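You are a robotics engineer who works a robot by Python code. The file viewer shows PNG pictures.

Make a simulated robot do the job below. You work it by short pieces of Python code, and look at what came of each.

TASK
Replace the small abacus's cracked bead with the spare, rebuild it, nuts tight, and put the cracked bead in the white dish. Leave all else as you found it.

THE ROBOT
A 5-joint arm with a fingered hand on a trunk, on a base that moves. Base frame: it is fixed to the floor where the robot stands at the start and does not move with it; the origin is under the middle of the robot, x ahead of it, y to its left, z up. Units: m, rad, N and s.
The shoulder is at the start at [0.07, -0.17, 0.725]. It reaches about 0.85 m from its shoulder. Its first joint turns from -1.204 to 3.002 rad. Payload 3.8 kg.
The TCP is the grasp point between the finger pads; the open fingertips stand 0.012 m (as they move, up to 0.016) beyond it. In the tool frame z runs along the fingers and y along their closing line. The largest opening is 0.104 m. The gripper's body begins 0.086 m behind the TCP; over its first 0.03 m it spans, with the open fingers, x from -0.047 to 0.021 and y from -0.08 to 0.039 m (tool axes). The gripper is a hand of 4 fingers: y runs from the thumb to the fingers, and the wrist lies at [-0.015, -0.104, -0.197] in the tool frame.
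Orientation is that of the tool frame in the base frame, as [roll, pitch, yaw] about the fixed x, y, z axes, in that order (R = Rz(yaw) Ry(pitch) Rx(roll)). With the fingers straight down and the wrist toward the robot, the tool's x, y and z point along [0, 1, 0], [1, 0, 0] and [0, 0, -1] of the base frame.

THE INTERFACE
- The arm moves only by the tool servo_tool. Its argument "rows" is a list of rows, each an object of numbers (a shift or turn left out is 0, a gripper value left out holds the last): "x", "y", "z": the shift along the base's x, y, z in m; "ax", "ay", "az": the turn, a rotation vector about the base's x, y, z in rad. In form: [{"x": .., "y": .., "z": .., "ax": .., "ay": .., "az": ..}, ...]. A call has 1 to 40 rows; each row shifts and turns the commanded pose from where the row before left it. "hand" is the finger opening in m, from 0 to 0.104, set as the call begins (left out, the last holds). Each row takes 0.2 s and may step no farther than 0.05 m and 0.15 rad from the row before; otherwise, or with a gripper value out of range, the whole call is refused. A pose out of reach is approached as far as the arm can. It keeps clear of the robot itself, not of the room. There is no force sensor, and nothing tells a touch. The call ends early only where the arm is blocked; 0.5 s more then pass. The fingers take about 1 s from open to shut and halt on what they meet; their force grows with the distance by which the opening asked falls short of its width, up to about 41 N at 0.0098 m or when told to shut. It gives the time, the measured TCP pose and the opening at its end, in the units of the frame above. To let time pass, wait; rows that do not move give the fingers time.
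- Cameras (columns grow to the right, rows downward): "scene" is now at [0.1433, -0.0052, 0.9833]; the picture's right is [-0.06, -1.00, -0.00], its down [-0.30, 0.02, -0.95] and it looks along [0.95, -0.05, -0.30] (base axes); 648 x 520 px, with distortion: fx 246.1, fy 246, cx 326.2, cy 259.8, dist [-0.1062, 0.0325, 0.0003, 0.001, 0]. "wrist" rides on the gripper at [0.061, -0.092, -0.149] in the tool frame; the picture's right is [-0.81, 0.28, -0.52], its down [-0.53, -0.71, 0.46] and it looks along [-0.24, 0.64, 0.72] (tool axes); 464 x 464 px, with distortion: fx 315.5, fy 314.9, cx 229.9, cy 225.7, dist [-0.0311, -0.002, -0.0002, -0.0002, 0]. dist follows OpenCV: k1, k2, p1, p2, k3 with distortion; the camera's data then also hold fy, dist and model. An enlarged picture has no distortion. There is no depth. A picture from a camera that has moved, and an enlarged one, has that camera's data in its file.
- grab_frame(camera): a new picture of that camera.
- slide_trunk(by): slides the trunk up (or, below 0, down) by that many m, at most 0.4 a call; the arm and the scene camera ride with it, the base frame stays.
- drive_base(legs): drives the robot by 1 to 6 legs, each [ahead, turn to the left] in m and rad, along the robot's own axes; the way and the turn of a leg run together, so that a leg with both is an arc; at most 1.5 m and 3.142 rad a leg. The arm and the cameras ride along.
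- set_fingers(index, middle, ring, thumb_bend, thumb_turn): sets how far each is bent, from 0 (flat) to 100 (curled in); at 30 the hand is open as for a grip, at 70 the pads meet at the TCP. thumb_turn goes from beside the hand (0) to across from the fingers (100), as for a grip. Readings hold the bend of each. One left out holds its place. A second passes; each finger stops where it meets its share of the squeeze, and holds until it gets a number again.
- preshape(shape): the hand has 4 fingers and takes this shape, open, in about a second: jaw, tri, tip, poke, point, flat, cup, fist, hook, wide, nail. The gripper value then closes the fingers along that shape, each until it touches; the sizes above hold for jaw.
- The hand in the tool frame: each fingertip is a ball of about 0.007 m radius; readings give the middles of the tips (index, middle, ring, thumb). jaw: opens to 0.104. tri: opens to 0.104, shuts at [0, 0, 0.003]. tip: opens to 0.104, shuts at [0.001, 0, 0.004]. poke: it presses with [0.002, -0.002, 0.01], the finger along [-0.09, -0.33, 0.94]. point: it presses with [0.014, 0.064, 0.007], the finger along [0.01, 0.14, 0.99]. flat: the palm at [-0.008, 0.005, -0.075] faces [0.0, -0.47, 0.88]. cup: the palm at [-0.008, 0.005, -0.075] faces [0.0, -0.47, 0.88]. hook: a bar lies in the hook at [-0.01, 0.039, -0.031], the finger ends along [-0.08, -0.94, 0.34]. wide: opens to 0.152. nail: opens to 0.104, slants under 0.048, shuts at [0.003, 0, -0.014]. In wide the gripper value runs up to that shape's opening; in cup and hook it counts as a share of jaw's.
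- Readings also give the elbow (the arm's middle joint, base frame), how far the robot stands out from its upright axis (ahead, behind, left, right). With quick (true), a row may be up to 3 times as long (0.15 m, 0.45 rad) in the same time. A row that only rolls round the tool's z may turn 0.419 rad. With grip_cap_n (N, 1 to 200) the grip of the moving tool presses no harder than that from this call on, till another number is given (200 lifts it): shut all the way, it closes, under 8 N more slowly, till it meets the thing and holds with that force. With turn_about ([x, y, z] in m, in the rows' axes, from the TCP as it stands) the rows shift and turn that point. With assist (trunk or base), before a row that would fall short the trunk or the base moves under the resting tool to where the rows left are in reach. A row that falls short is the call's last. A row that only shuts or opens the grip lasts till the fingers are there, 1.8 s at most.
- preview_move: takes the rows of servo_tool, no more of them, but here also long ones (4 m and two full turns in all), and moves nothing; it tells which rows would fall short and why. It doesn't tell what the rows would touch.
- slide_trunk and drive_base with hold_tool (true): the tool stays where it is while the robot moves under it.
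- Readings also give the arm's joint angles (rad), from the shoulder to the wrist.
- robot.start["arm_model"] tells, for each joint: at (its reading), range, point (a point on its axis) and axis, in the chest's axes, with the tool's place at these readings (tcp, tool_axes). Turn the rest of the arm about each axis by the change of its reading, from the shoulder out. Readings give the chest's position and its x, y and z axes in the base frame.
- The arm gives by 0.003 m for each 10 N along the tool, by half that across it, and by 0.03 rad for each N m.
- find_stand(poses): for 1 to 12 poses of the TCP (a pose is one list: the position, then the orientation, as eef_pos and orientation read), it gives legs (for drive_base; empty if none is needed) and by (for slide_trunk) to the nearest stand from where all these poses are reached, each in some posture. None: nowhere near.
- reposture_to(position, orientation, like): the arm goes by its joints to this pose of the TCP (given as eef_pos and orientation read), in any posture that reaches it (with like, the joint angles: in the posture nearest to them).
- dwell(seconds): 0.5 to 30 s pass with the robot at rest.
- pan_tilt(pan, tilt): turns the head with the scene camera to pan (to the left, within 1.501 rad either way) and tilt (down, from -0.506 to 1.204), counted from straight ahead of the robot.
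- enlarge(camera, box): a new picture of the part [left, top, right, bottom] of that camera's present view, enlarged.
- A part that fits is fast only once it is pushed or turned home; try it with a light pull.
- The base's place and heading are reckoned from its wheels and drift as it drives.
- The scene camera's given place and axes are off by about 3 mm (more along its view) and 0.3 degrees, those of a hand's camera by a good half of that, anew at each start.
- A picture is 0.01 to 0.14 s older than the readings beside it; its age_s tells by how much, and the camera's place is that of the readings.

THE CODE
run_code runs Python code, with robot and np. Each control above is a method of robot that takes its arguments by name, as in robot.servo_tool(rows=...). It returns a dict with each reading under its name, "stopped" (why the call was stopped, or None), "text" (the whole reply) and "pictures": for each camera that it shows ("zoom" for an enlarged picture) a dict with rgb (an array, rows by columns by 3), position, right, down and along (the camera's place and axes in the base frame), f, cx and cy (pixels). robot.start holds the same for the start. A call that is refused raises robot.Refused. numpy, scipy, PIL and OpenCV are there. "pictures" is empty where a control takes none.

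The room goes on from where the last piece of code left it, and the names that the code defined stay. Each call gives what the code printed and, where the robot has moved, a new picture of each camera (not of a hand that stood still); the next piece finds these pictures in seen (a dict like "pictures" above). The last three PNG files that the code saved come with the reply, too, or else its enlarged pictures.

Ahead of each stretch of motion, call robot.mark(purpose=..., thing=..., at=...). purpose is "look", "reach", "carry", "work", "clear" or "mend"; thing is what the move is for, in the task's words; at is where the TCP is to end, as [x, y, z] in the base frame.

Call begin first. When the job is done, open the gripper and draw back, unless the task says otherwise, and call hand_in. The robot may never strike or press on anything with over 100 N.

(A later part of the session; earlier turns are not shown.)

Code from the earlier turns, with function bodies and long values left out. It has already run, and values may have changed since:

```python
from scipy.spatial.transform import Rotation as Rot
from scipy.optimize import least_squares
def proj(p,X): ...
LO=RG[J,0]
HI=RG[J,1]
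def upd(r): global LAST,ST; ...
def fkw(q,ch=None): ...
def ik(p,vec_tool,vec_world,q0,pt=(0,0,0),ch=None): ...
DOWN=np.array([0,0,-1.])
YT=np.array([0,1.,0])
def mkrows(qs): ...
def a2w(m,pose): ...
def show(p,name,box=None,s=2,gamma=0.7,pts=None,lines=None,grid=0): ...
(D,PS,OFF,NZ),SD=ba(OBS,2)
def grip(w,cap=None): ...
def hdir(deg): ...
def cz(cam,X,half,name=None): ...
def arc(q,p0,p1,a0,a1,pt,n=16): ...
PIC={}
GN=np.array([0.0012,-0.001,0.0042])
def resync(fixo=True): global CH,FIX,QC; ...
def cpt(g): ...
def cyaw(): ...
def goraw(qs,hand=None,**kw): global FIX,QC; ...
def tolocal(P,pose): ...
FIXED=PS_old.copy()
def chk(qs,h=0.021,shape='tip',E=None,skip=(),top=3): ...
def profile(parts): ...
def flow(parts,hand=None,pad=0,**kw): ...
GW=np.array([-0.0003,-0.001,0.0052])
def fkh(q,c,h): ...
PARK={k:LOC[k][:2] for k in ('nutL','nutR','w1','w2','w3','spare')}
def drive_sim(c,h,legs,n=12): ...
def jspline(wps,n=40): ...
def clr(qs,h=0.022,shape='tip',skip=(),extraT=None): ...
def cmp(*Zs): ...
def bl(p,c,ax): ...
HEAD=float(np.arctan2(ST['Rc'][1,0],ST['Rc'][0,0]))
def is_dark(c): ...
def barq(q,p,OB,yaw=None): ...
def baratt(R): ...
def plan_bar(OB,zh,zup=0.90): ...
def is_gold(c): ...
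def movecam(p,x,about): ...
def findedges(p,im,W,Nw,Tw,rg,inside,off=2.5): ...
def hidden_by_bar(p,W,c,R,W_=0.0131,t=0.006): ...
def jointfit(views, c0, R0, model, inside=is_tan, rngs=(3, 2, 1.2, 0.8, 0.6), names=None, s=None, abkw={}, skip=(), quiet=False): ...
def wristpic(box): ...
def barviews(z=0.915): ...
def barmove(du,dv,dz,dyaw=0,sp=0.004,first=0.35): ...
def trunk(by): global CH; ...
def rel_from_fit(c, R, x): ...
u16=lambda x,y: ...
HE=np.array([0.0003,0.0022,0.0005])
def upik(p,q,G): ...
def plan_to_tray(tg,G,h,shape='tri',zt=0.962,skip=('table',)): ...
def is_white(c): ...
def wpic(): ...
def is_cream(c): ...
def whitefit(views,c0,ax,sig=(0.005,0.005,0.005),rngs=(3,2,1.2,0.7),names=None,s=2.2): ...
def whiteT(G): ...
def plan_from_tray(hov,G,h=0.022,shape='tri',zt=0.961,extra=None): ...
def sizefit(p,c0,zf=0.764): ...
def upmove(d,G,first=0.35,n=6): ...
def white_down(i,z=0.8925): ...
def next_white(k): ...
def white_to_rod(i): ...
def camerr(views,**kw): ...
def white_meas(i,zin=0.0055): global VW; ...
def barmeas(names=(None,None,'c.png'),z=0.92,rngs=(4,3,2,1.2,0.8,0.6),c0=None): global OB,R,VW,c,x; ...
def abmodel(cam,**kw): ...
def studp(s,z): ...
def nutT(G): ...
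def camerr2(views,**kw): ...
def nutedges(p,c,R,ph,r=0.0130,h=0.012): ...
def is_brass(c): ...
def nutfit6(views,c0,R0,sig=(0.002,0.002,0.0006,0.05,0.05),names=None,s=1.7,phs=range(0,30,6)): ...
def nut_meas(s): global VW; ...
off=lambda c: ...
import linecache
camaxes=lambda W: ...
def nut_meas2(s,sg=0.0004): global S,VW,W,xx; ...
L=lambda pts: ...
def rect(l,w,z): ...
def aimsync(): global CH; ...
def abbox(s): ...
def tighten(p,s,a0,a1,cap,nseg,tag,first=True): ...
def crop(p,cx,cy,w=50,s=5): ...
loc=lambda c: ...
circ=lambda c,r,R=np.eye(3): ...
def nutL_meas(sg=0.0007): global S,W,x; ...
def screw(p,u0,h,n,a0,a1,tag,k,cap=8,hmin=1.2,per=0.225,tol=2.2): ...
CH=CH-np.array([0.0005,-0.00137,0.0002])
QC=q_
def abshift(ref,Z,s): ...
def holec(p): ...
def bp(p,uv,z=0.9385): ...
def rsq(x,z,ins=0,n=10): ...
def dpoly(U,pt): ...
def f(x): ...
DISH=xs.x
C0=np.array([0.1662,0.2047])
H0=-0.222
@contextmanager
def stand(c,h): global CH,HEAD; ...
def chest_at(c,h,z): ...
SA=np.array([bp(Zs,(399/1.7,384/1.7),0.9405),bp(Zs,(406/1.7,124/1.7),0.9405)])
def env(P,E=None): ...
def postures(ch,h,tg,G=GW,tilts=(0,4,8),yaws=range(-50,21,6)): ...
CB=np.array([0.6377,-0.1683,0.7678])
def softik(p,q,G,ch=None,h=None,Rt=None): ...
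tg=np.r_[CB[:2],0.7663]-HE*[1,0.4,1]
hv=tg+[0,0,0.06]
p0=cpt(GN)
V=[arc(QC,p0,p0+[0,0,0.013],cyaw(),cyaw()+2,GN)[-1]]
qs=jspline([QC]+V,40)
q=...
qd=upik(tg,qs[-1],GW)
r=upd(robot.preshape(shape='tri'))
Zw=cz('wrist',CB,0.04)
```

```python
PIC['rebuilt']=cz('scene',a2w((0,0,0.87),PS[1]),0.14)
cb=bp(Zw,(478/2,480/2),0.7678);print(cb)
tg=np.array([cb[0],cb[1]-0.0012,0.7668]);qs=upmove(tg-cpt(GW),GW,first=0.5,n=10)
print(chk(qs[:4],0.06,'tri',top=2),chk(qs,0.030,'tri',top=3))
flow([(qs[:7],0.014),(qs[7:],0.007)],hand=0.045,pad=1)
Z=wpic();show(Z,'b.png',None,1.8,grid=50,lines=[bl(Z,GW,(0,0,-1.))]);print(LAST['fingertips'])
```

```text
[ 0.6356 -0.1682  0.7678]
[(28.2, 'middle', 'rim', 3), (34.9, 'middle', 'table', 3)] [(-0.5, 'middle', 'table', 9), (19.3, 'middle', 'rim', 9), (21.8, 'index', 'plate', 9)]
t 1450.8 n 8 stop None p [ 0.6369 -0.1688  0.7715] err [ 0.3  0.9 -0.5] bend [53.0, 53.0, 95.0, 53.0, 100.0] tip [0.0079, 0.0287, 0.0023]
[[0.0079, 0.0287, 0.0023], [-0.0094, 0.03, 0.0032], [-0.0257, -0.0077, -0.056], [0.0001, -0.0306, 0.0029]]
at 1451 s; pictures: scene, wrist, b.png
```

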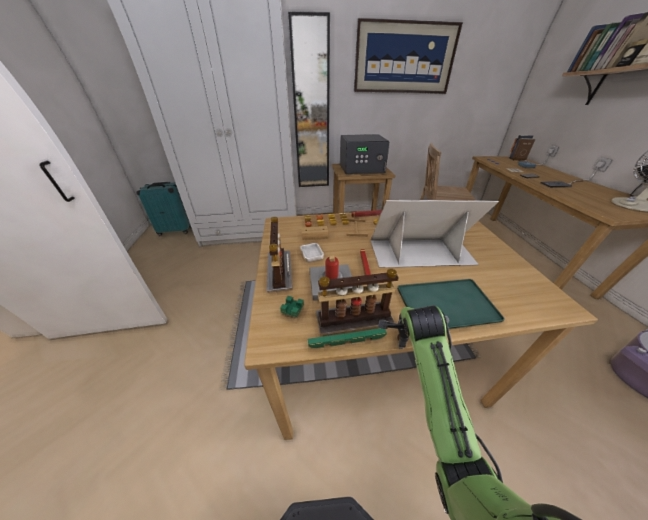

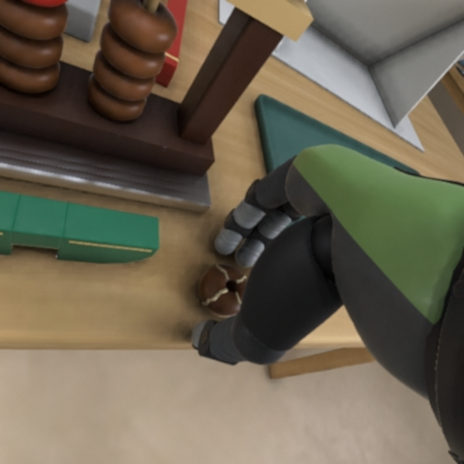

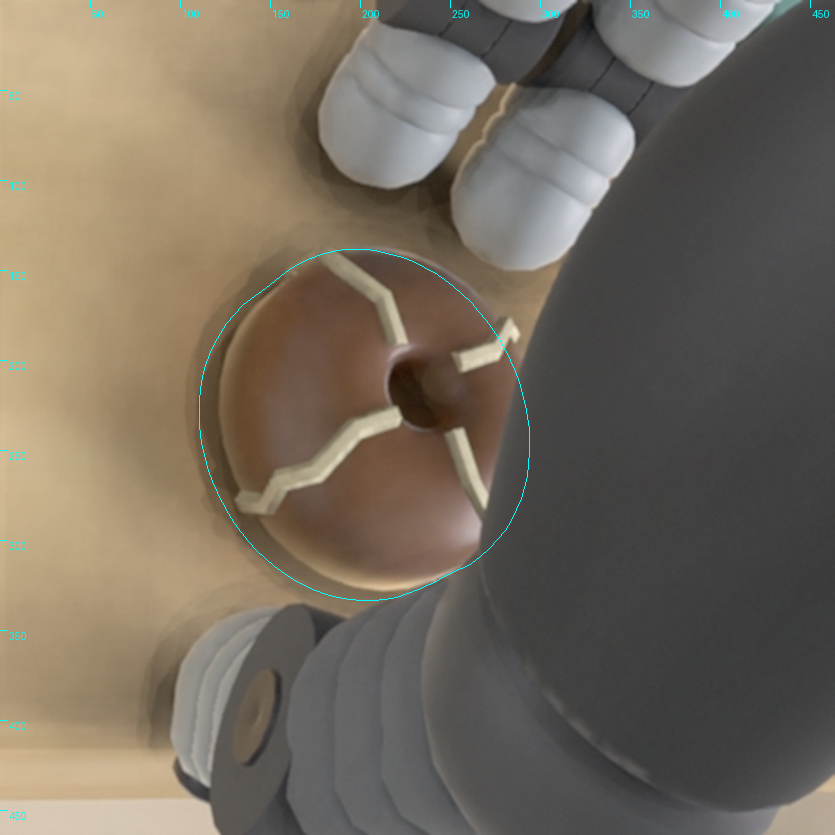

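```python
grip(0,2);r=upd(robot.servo_tool(rows=[{},{}]));print(r['opening'],r['bend'],r['fingertips']);Za=wpic()
if r['opening']>0.033: r=upd(robot.dwell(seconds=0.5));print(r['opening'],r['fingertips']);Za=wpic()
show(Za,'a.png',None,1.6)
```

```text
t 1452.1 grip 0 stop None p [ 0.6372 -0.1678  0.7721] op 0.0237 bend [62.0, 60.0, 96.0, 60.0, 100.0] tips [0.0095, 0.0176, 0.0043] [0.0003, -0.0218, 0.0033]
0.0233 [62.0, 60.0, 97.0, 61.0, 100.0] [[0.0095, 0.0176, 0.0043], [-0.0093, 0.0202, 0.0037], [-0.0251, -0.0069, -0.0585], [0.0003, -0.0218, 0.0033]]
at 1453 s; pictures: scene, wrist, a.png
```

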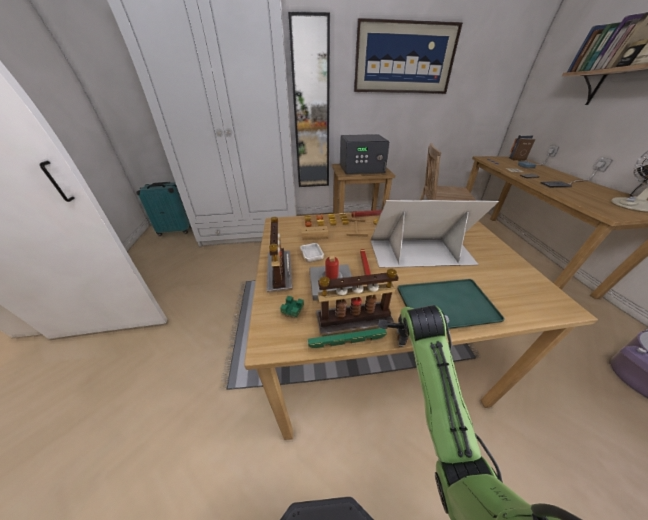

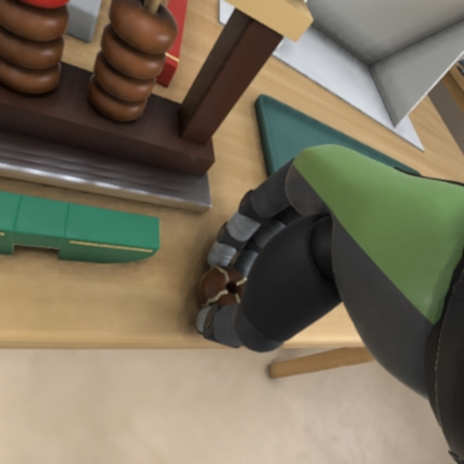

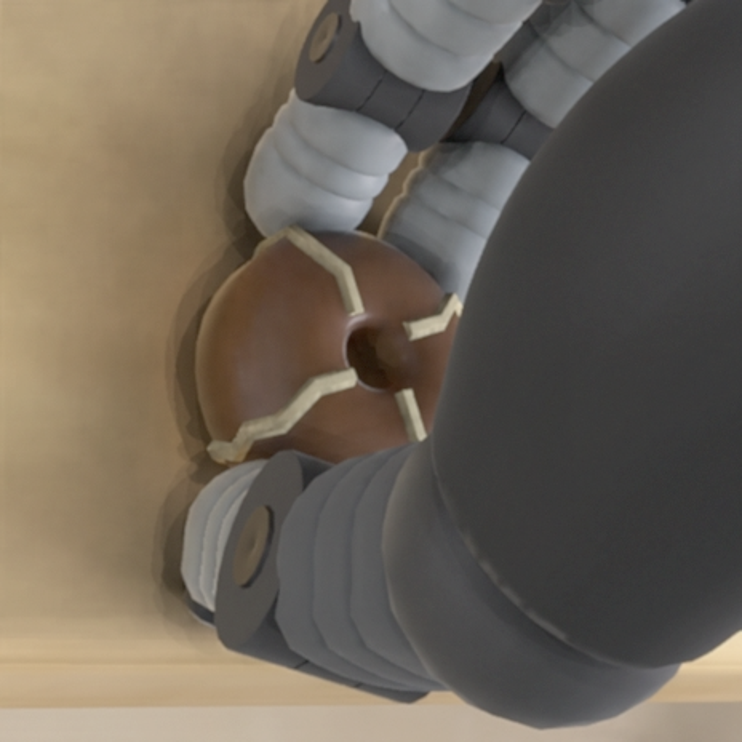

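```python
robot.mark(purpose='carry',thing='cracked bead',at=[float(DISH[0]),float(DISH[1]),0.777])
trunk(0.054);Zb=wpic();cmp(Za,Zb)
beadT=np.array([np.r_[GW+0.008*np.array([np.cos(a),np.sin(a),0]),0.008] for a in np.linspace(0,2*np.pi,8,endpoint=False)])
LEGS=[[0.19,0.22]];SD=drive_sim(C0,H0,LEGS);cE,hE=SD[-1];dch=CH-chest_at(C0,H0,CH[2]);print(dch)
chE=chest_at(cE,hE,CH[2])+dch
qT=softik(np.array([DISH[0]-0.055,DISH[1]-0.012,0.995]),np.array([1.1,0.1,1.2,-1.7,0.1]),GW,chE,hE);print(qT,fkw(qT)[0],fkh(qT,chE,hE)[0],fkw(qT)[1][:,2])
for c_,h_ in SD[::3]:
    with stand(chest_at(c_,h_,CH[2])+dch,h_): print(chk([qT],0.022,'tri',top=3))
p0=cpt(GW);pT=fkw(qT)[0]+fkw(qT)[1]@GW;V=[];q=QC
for p in [p0+[0,0,0.04],p0+[0.008,0.004,0.11],np.array([0.70,-0.16,0.982])]: q=softik(p,q,GW);V.append(q)
qs=jspline([QC]+V+[qT],40);print((clr(qs,0.022,'tri',extraT=beadT)*1000).round(0),np.minimum(np.array(qs)-LO,HI-np.array(qs)).min().round(3))
for q in qs[::5]+qs[-1:]: P,R=fkw(q);print((P+R@GW).round(4),np.degrees(np.arccos(min(1,-R[2,2]))).round(1),np.degrees(np.arctan2(R[1,1],R[0,1])).round(1),q.round(2))
```

```text
t 1453.9 stop None moved [ 2.  -2.5 52.1] chest [0.1751 0.2023 1.2002] bend [62.0, 60.0, 97.0, 61.0, 100.0]
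[-0.006  -0.0018  0.    ]
[ 0.988   0.103   1.2692 -1.6161  0.0942] [ 0.8148 -0.1677  1.0002] [ 1.0682 -0.0377  1.0002] [-0.  0. -1.]
[(63.5, 'thumb', 'nut1', 0), (67.0, 'thumb', 'postR', 0), (73.8, 'thumb', 'bar', 0)]
[(75.1, 'middle', 'easel', 0), (115.0, 'thumb', 'nut1', 0), (116.5, 'thumb', 'bar', 0)]
[(96.0, 'curl', 'easel', 0), (110.9, 'index', 'tower', 0), (111.1, 'arm', 'bar', 0)]
[(77.2, 'arm', 'bar', 0), (86.3, 'arm', 'rod2', 0), (90.1, 'arm', 'nut-1', 0)]
[(55.0, 'arm', 'nut-1', 0), (55.3, 'arm', 'bar', 0), (57.4, 'arm', 'postL', 0)]
[47. 47. 46. 46. 46. 46. 47. 48. 47. 46. 46. 45. 45. 46. 47. 47. 46. 44. 41. 37. 35. 33. 33. 33. 35. 37. 39. 41. 44. 46. 48. 50. 51. 53. 55. 57. 59.
 60. 62. 64.] 0.088
[ 0.6351 -0.1696  0.8259] 0.0 -34.6 [ 0.27  0.24  1.92 -1.58  0.39]
[ 0.6353 -0.1697  0.8553] 0.1 -35.5 [ 0.32  0.25  1.96 -1.68  0.39]
[ 0.6346 -0.1668  0.8896] 1.1 -36.2 [ 0.39  0.24  2.   -1.82  0.38]
[ 0.6445 -0.1655  0.9325] 0.2 -35.5 [ 0.49  0.24  2.03 -1.91  0.35]
[ 0.6732 -0.1639  0.9645] 1.5 -32.5 [ 0.6   0.21  1.95 -1.92  0.29]
[ 0.7023 -0.1598  0.9835] 0.1 -29.1 [ 0.72  0.17  1.83 -1.92  0.21]
[ 0.7365 -0.1606  0.9973] 0.7 -26.3 [ 0.82  0.14  1.67 -1.87  0.16]
[ 0.7793 -0.1643  1.0016] 0.2 -23.7 [ 0.92  0.12  1.46 -1.74  0.12]
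[ 0.8138 -0.1676  0.995 ] 0.0 -21.9 [ 0.99  0.1   1.27 -1.62  0.09]
at 1454 s; pictures: scene, wrist, a.png
```

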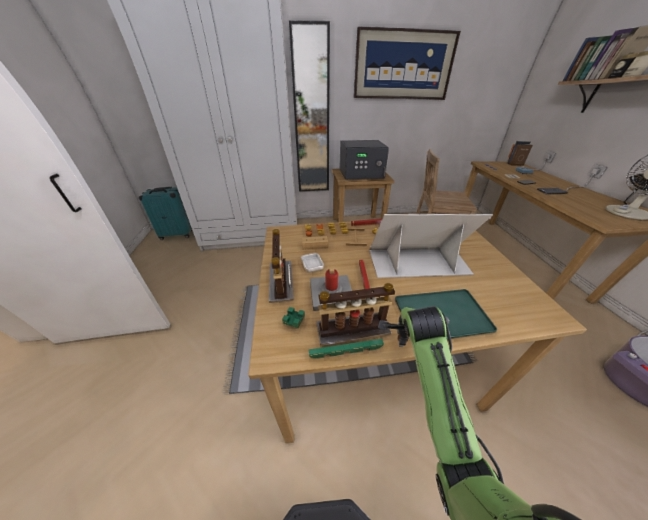

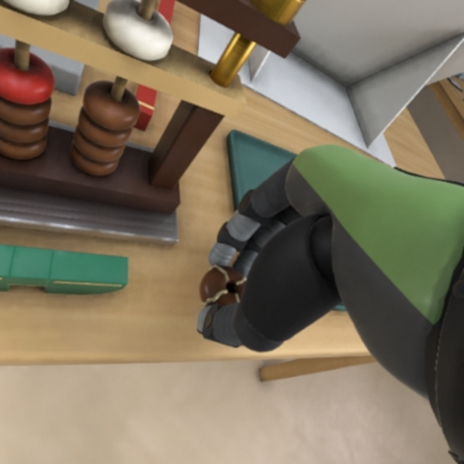

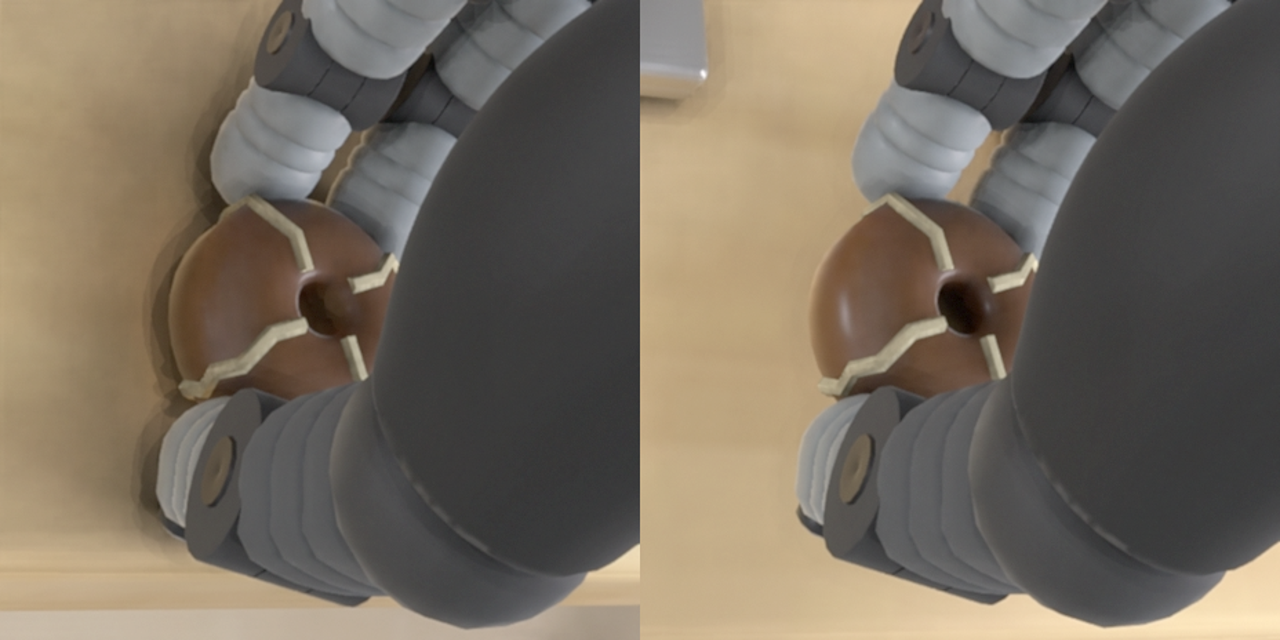

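```python
flow([(qs,0.028)]);Zb=wpic()
e_=Rot.from_matrix(ST['R']@fkw(QC)[1].T).as_rotvec();print(e_,ST['q'],QC)
d_=np.abs(Zb['rgb'][150:330,120:280].astype(float)-Za['rgb'][150:330,120:280]).mean();print('in-hand change',d_)
assert np.linalg.norm(ST['p']-fkw(QC)[0])<0.006 and LAST['opening']>0.018
r=upd(robot.drive_base(legs=LEGS));print(r['text'])
Zc=wpic();cmp(Zb,Zc)
```

```text
t 1457.1 n 14 stop None p [ 0.8162 -0.1683  0.9989] err [ 1.4 -0.6 -1.3] bend [62.0, 60.0, 97.0, 61.0, 100.0] tip [0.0095, 0.0176, 0.0043]
[ 0.0006 -0.0063 -0.0163] [ 0.97   0.108  1.309 -1.634  0.108] [ 0.988   0.103   1.2692 -1.6161  0.0942]
in-hand change 16.270833333333332
time: 1459.0
eef_pos: [1.0746, -0.0417, 0.9989]
orientation: [3.135, -0.003, 1.391]
opening: 0.0232
shape: tri
bend: [63.0, 60.0, 97.0, 61.0, 100.0]
fingertips: [[0.0095, 0.0176, 0.0043], [-0.0093, 0.0202, 0.0037], [-0.0251, -0.0069, -0.0585], [-0.0001, -0.0222, 0.0033]]
joint angles: [0.972, 0.11, 0.0, 1.307, 0.0, -1.632, 0.108]
elbow: [0.7312, -0.0264, 1.0322]
trunk travel left (down, up): [-0.652, 0.288]
robot x, y, heading: [0.3673, 0.178, -0.005]
stands out: [0.764, 0.272, 0.309, 0.309]
chest position: [0.3676, 0.1806, 1.1993]
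chest axes: [[1.0, -0.0028, -0.0011], [0.0028, 1.0, -0.0001], [0.0011, 0.0, 1.0]]
head pan, tilt: [-0.082, 0.658]
at 1459 s; pictures: scene, wrist, a.png
```

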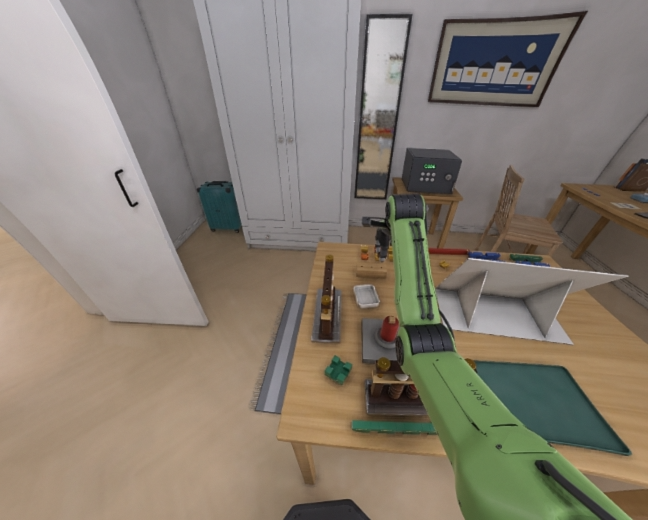

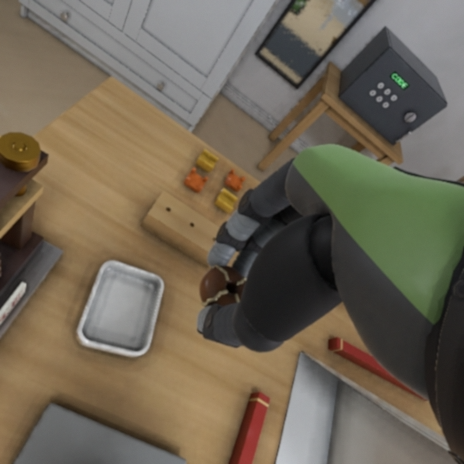

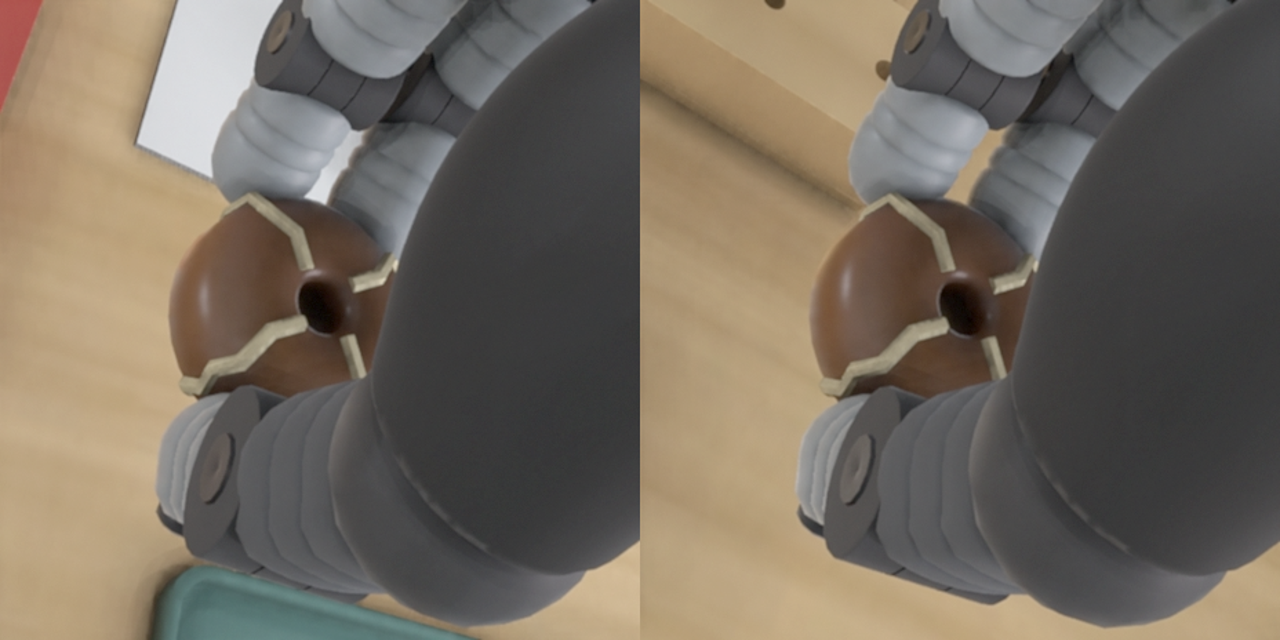

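```python
HEAD=float(np.arctan2(ST['Rc'][1,0],ST['Rc'][0,0]));print(HEAD);resync();print(CH,ST['c'])
Dw=cz('wrist',np.r_[DISH[:2],0.77],0.085);Ds=cz('scene',np.r_[DISH[:2],0.77],0.07)
for p_,nm,s_ in ((Ds,'a.png',1.6),(Dw,'b.png',2)): show(p_,nm,None,s_,lines=[proj(p_,rsq(DISH,DISH[6])),proj(p_,rsq(DISH,0.7605))])
Sg=cz('scene',np.array([0.9,0.06,0.9]),0.17);show(Sg,'c.png',None,1.8,pts=list(proj(Sg,np.vstack([SA,[[0.7657,0.028,0.9405]],a2w((-0.044,0.163,0.88),FIXED)[None]]))))
```

```text
-0.0027999926827010873
resync cmd-read mm [-1.8 -1.1  1. ] CH [0.367  0.1804 1.1997] fix None
[0.367  0.1804 1.1997] [0.3676 0.1806 1.1993]
at 1459 s; pictures: scene, wrist, a.png, b.png, c.png
```

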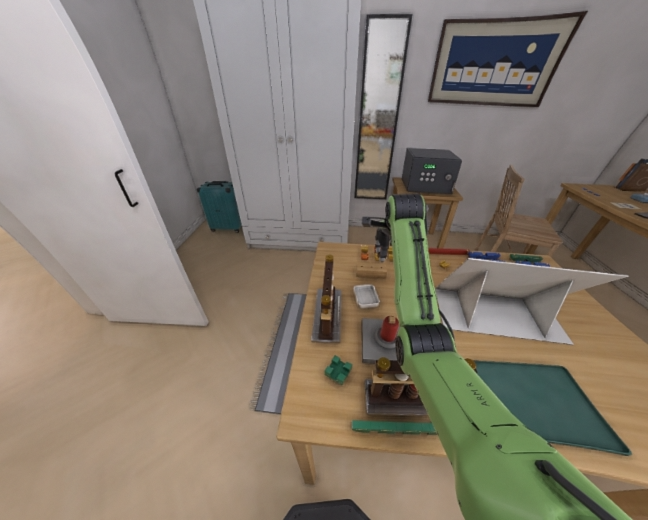

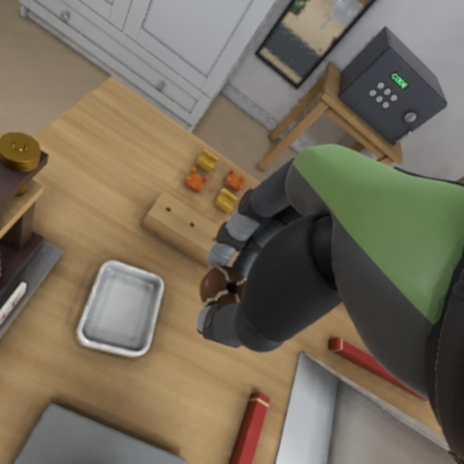

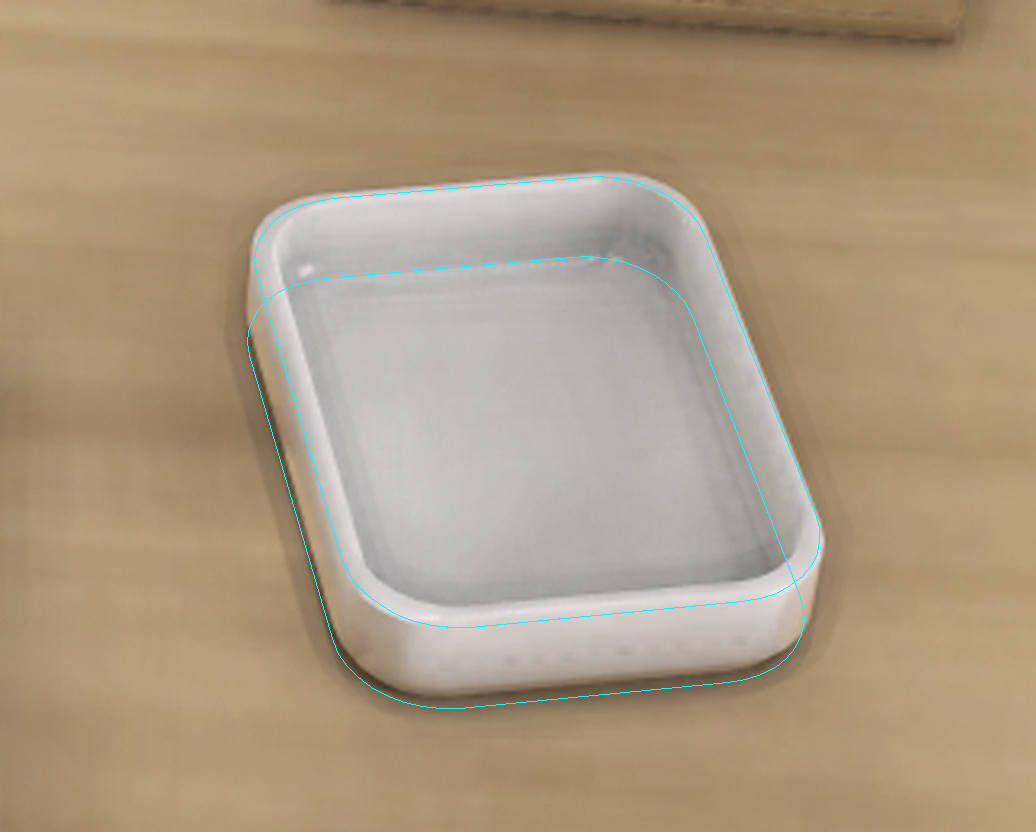

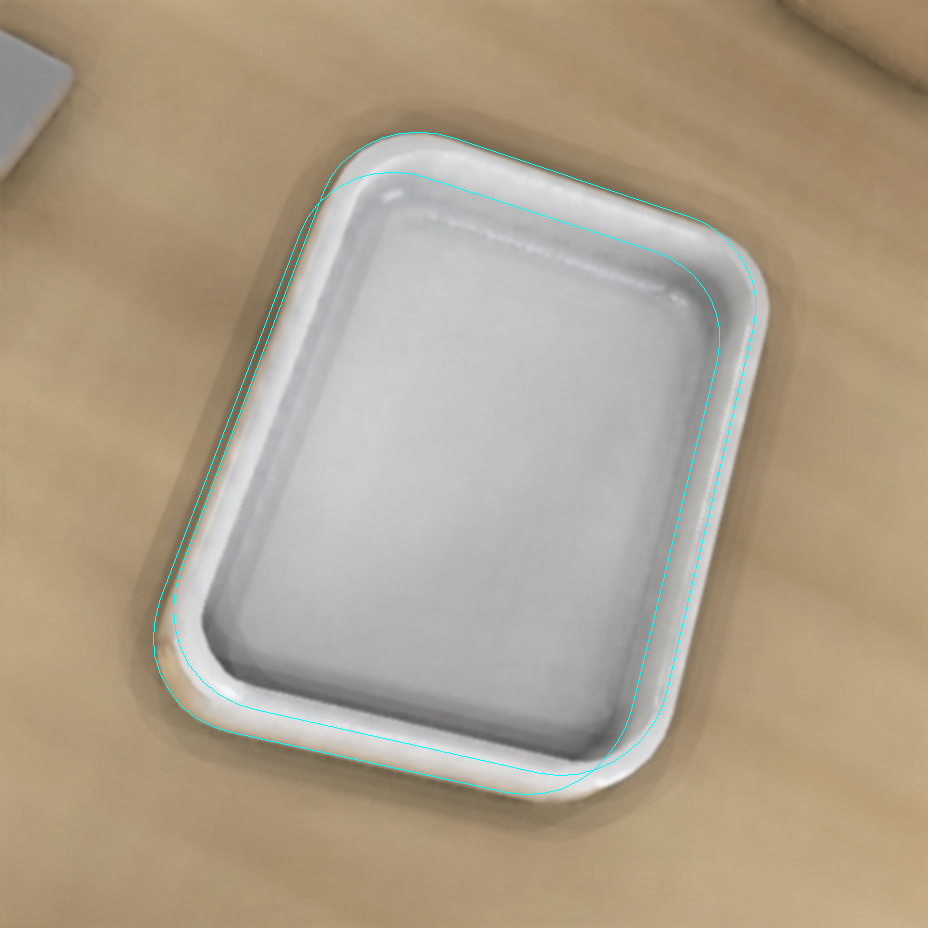

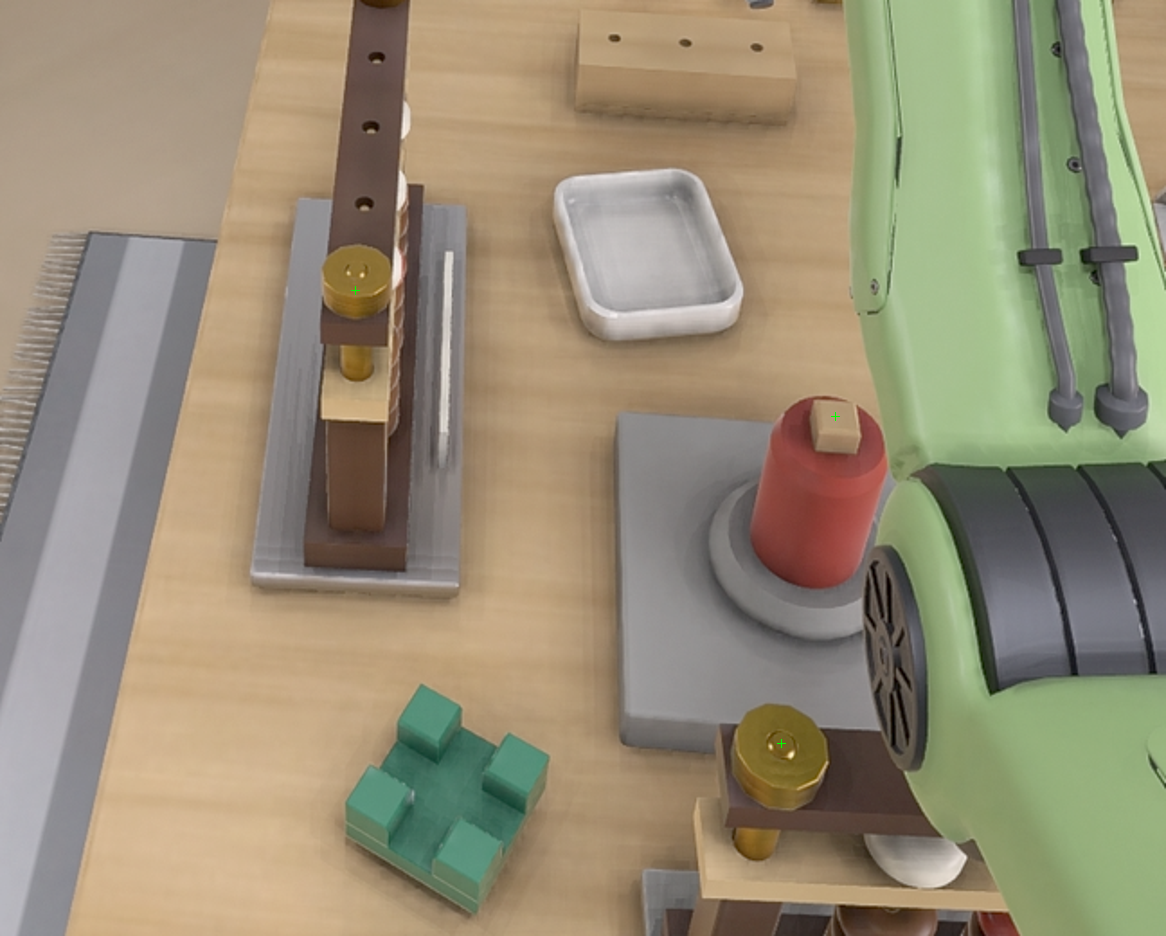

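```python
DISH[:2]=[1.1231,-0.0268];DL=tolocal(np.array([[DISH[0],DISH[1],0]]),FIXED)[0]
for dx in (-0.005,0,0.005):
    o=postures(CH,HEAD,np.array([DISH[0]+dx,DISH[1],0.7715]),tilts=(0,2,4),yaws=range(-32,3,3))
    for u in o[:3]+[u for u in o if u[5]<=6][:2]: print(dx,u)
```

```text
-0.005 (34.5, 'cam', 'sample', 0, -11, 4, [0.98, 0.07, 0.47, -0.81, 0.17])
-0.005 (33.7, 'cam', 'sample', 0, -8, 1, [0.99, 0.07, 0.45, -0.8, 0.1])
-0.005 (33.1, 'cam', 'sample', 0, -5, 1, [1.0, 0.06, 0.43, -0.79, 0.04])
-0.005 (34.5, 'cam', 'sample', 0, -11, 4, [0.98, 0.07, 0.47, -0.81, 0.17])
-0.005 (33.7, 'cam', 'sample', 0, -8, 1, [0.99, 0.07, 0.45, -0.8, 0.1])
0 (36.6, 'cam', 'sample', 0, -17, 8, [0.99, 0.08, 0.43, -0.77, 0.29])
0 (35.3, 'cam', 'sample', 0, -14, 6, [1.02, 0.07, 0.38, -0.75, 0.23])
0 (34.2, 'cam', 'sample', 0, -11, 4, [1.05, 0.07, 0.33, -0.73, 0.16])
0 (35.3, 'cam', 'sample', 0, -14, 6, [1.02, 0.07, 0.38, -0.75, 0.23])
0 (34.2, 'cam', 'sample', 0, -11, 4, [1.05, 0.07, 0.33, -0.73, 0.16])
0.005 (38.7, 'arm', 'nut-1', 0, -23, 13, [0.99, 0.08, 0.43, -0.74, 0.42])
0.005 (38.1, 'cam', 'sample', 0, -20, 10, [1.03, 0.08, 0.35, -0.72, 0.36])
0.005 (36.6, 'cam', 'sample', 0, -17, 8, [1.1, 0.07, 0.21, -0.65, 0.29])
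0.005 (34.1, 'cam', 'sample', 2, -11, 4, [1.03, 0.07, 0.35, -0.7, 0.17])
0.005 (33.3, 'cam', 'sample', 2, -8, 3, [1.05, 0.07, 0.31, -0.68, 0.1])
at 1459 s; pictures: none, as the robot has not moved
```

```python
tgD=np.array([DISH[0]-0.003,DISH[1],0.7727]);yd=hdir(np.degrees(HEAD)-12)
def yq_(p,q): 
    q_,e=ik(p,YT,yd,q,GW);assert e<3e-4,(e,q_);return q_
qF=yq_(tgD,np.array([1.0,0.07,0.43,-0.78,0.2]));print(qF)
V=[];q=qF
for p in [tgD+[0,0,0.02],tgD+[-0.001,0,0.05],tgD+[-0.012,-0.003,0.12]]: q=yq_(p,q);V.append(q)
qs=jspline([QC]+V[::-1]+[qF],48);print((clr(qs,0.022,'tri',extraT=beadT,skip=('table',))*1000).round(0));print(chk(qs,0.022,'tri',top=6),chk([qF],0.029,'tri',top=3))
for q in qs[::4]+qs[-1:]: P,R=fkw(q);print((P+R@GW).round(4),np.degrees(np.arccos(min(1,-R[2,2]))).round(1),np.degrees(np.arctan2(R[1,1],R[0,1])).round(1),q.round(2))
zs=np.array([(fkw(q)[0]+fkw(q)[1]@GW)[2] for q in qs]);i1=int(np.argmax(zs<0.80));print(i1)
print(robot.preview_move(rows=mkrows([QC]+profile([(qs[:i1],0.024),(qs[i1:],0.006)])))['text'])
```

```text
[ 0.9917  0.0711  0.4486 -0.7932  0.188 ]
[47. 46. 45. 44. 43. 42. 41. 40. 40. 39. 39. 38. 38. 37. 37. 37. 37. 37. 37. 37. 37. 37. 37. 36. 36. 35. 35. 34. 34. 33. 33. 30. 28. 25. 23. 22. 20.
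 18. 17. 16. 15. 15. 14. 13. 12. 11. 10.  9.]
[(4.8, 'middle', 'table', 47), (9.5, 'thumb', 'dishwall', 47), (33.1, 'arm', 'nut-1', 31), (34.6, 'cam', 'sample', 45), (34.7, 'arm', 'postL', 31), (37.5, 'arm', 'bar', 15)] [(4.3, 'thumb', 'dishwall', 0), (4.8, 'middle', 'table', 0), (34.6, 'cam', 'sample', 0)]
[ 1.0752 -0.0418  0.9876] 0.6 -10.5 [ 0.97  0.11  1.29 -1.61  0.11]
[ 1.087  -0.0376  0.9591] 1.6 -11.2 [ 0.95  0.1   1.2  -1.51  0.14]
[ 1.0965 -0.0338  0.9315] 2.5 -11.7 [ 0.94  0.09  1.12 -1.42  0.16]
[ 1.1041 -0.0309  0.9061] 3.1 -12.1 [ 0.93  0.09  1.04 -1.33  0.17]
[ 1.1106 -0.0292  0.8838] 3.5 -12.2 [ 0.93  0.08  0.96 -1.25  0.18]
[ 1.1154 -0.028   0.8619] 3.7 -12.2 [ 0.93  0.08  0.88 -1.17  0.18]
[ 1.1182 -0.0272  0.8409] 3.9 -12.2 [ 0.94  0.08  0.8  -1.09  0.19]
[ 1.1191 -0.0268  0.8222] 4.0 -12.2 [ 0.94  0.07  0.73 -1.02  0.19]
[ 1.1195 -0.0268  0.808 ] 4.1 -12.2 [ 0.95  0.07  0.67 -0.97  0.19]
[ 1.1201 -0.0268  0.7971] 4.1 -12.2 [ 0.96  0.07  0.61 -0.92  0.19]
[ 1.12   -0.0268  0.7866] 4.2 -12.2 [ 0.97  0.07  0.55 -0.87  0.19]
[ 1.1201 -0.0268  0.778 ] 4.2 -12.2 [ 0.98  0.07  0.49 -0.83  0.19]
[ 1.1201 -0.0268  0.7727] 4.3 -12.2 [ 0.99  0.07  0.45 -0.79  0.19]
35
every row is in reach
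fingertips at the last pose, as now bent (base frame): [[1.14, -0.022, 0.774], [1.139, -0.04, 0.773], [1.108, -0.054, 0.834], [1.101, -0.023, 0.775]]
at 1459 s; pictures: scene, wrist
```

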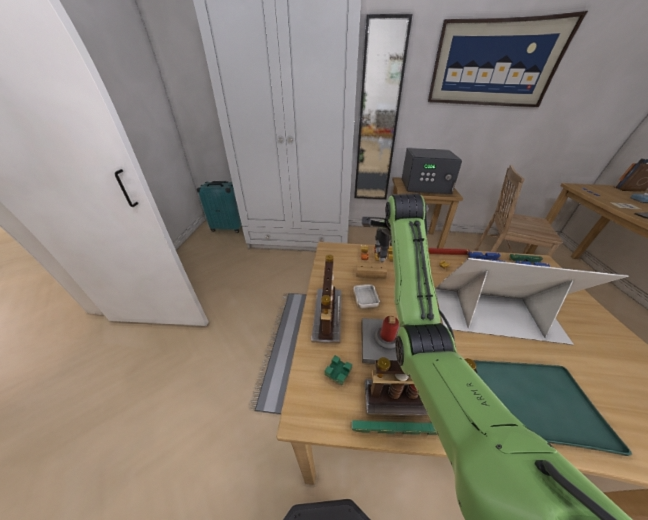

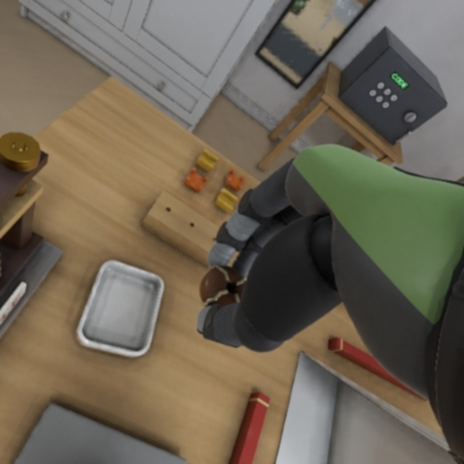

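```python
tgD=np.array([DISH[0]-0.0005,DISH[1],0.7727]);yd=hdir(np.degrees(HEAD)-13)
qF=yq_(tgD,qF);V=[];q=qF
for p in [tgD+[0,0,0.02],tgD+[-0.001,0,0.05],tgD+[-0.012,-0.003,0.12]]: q=yq_(p,q);V.append(q)
qs=jspline([QC]+V[::-1]+[qF],48);print(qF,chk(qs,0.022,'tri',top=4),chk([qF],0.028,'tri',top=2))
zs=np.array([(fkw(q)[0]+fkw(q)[1]@GW)[2] for q in qs]);i1=int(np.argmax(zs<0.80))
robot.mark(purpose='carry',thing='cracked bead',at=[float(v) for v in fkw(qF)[0]])
flow([(qs[:i1],0.024),(qs[i1:],0.006)]);Zd_=wpic();cmp(Zc,Zd_)
show(cz('scene',np.r_[DISH[:2],0.775],0.06),'b.png',None,1.7);print(ST['q'],QC,LAST['fingertips'])
```

```text
[ 1.0157  0.0717  0.3969 -0.764   0.2082] [(4.6, 'middle', 'table', 47), (8.3, 'index', 'dishwall', 47), (34.8, 'cam', 'sample', 45), (36.0, 'arm', 'nut-1', 30)] [(4.0, 'index', 'dishwall', 0), (4.6, 'middle', 'table', 0)]
t 1462.7 n 17 stop None p [ 1.123  -0.0267  0.7777] err [-0.5  0.5 -0.2] bend [63.0, 61.0, 97.0, 61.0, 100.0] tip [0.0095, 0.0176, 0.0043]
[ 1.021  0.072  0.387 -0.759  0.204] [ 1.0157  0.0717  0.3969 -0.764   0.2082] [[0.0095, 0.0176, 0.0043], [-0.0093, 0.0185, 0.0041], [-0.0251, -0.0069, -0.0585], [-0.0001, -0.0222, 0.0033]]
at 1463 s; pictures: scene, wrist, a.png, b.png
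```

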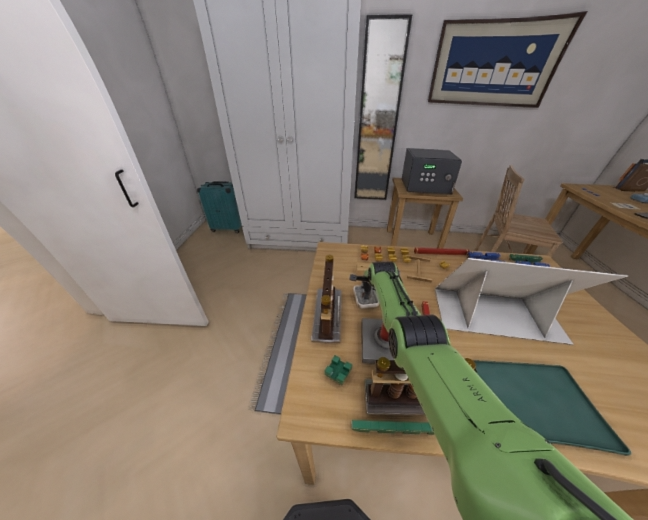

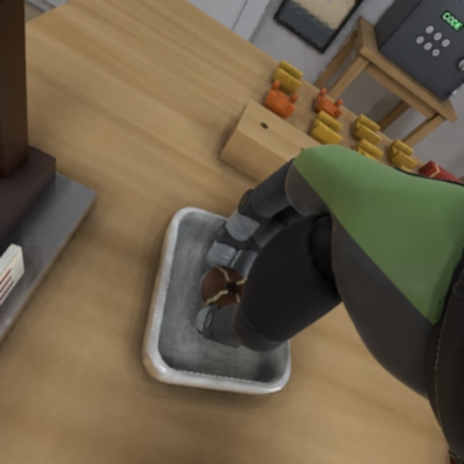

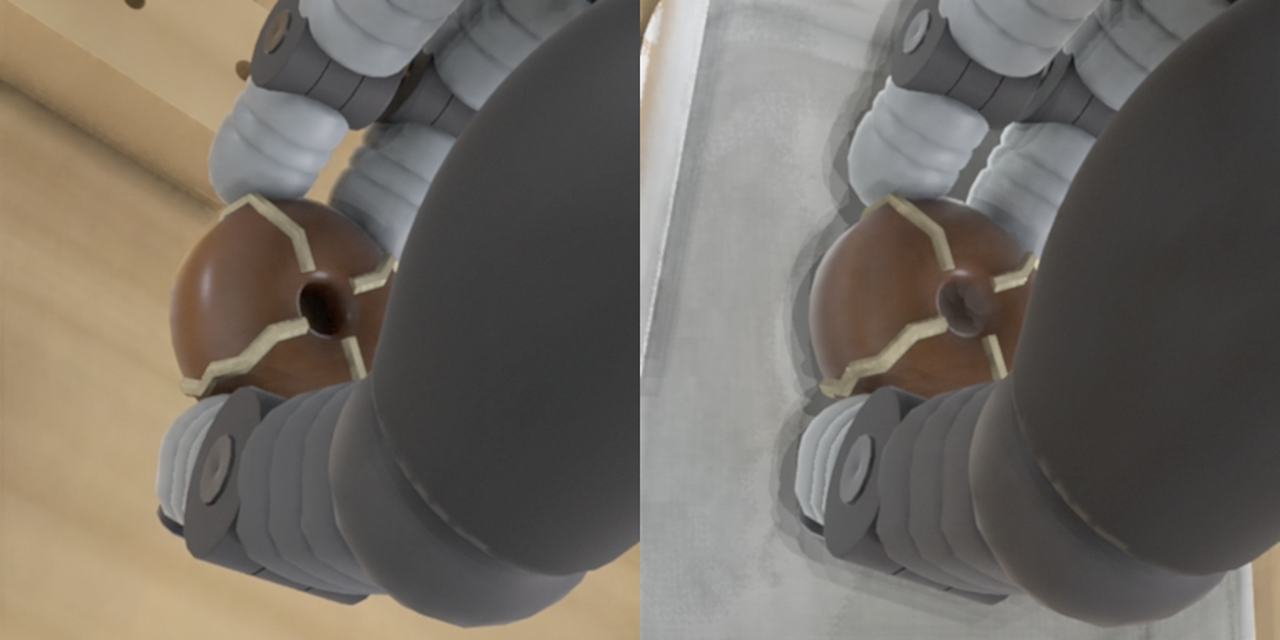

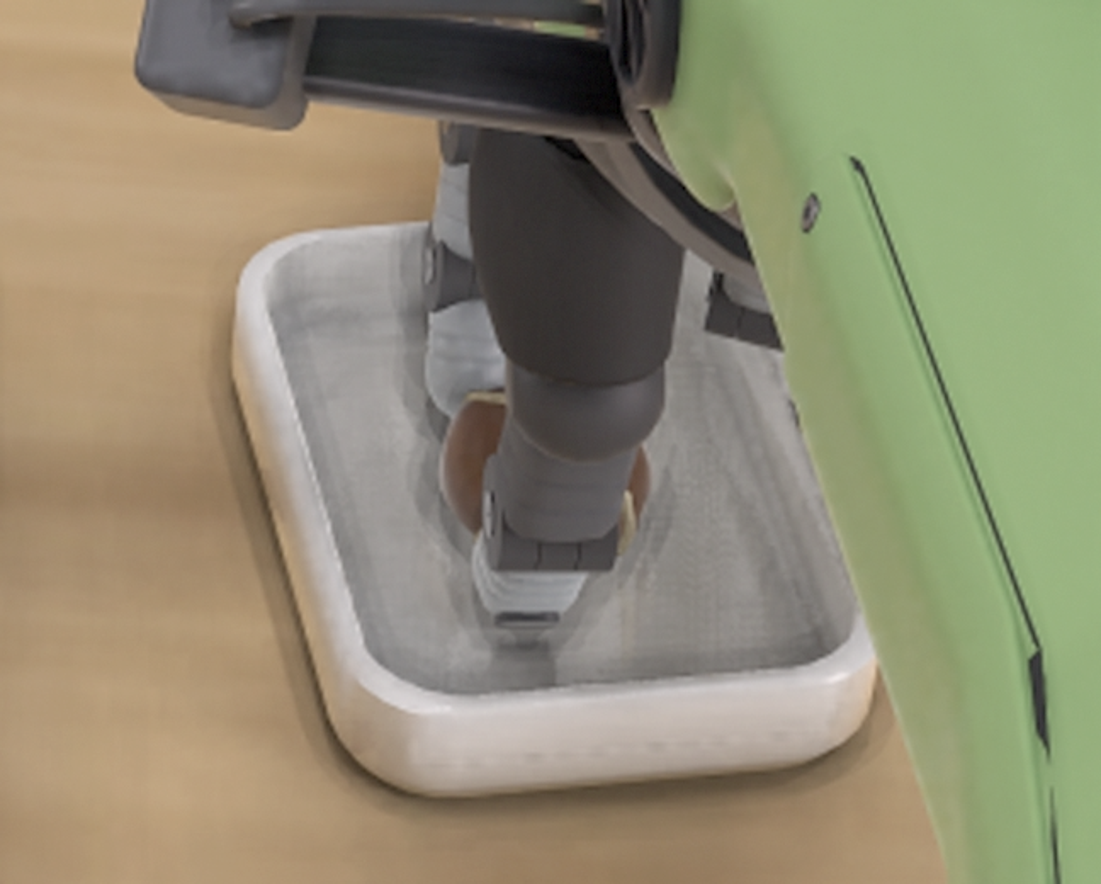

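```python
Vup=V+[softik(np.array([1.085,-0.04,0.99]),QC+[0,0,0.8,-0.8,-0.1],GW)];Vup.append(softik(np.array([1.04,-0.05,1.07]),Vup[-1],GW))
qs=jspline([QC]+Vup,48);zs=np.array([(fkw(q)[0]+fkw(q)[1]@GW)[2] for q in qs]);i1=int(np.argmax(zs>0.80));i2=int(np.argmax(zs>0.87))
print(chk(qs[:i2],0.028,'tri',top=3),chk(qs[i2:],0.06,'tri',top=3),Vup[-1],i1,i2)
robot.mark(purpose='clear',thing='cracked bead',at=[float(v) for v in fkw(qs[-1])[0]])
grip(0.041,2);Ze=wpic();cmp(Zd_,Ze)
rows_q=profile([(qs[:i1],0.009),(qs[i1:],0.028)]);print(len(rows_q))
goraw(rows_q)
show(cz('scene',np.r_[DISH[:2],0.775],0.06),'b.png',None,1.5);show(cz('wrist',np.r_[DISH[:2],0.775],0.08),'c.png',None,1.8)
```

```text
[(5.0, 'index', 'dishwall', 0), (6.6, 'middle', 'table', 0), (34.8, 'cam', 'sample', 0)] [(38.2, 'arm', 'nut-1', 0), (39.3, 'arm', 'bar', 3), (40.8, 'arm', 'postL', 0)] [ 1.0602  0.1313  1.4478 -1.8688  0.1066] 9 22
t 1464.3 grip 0.041 stop None p [ 1.123  -0.0271  0.778 ] op 0.0435 bend [54.0, 52.0, 95.0, 53.0, 100.0] tips [0.0089, 0.0266, 0.0032] [0.0002, -0.0278, 0.0027]
16
t 1467.9 n 16 stop None p [ 1.0412 -0.0515  1.0746] err [ 0.2 -1.6 -0.6] bend [54.0, 54.0, 95.0, 53.0, 100.0] tip [0.0091, 0.0277, 0.0039]
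at 1468 s; pictures: scene, wrist, a.png, b.png, c.png
```

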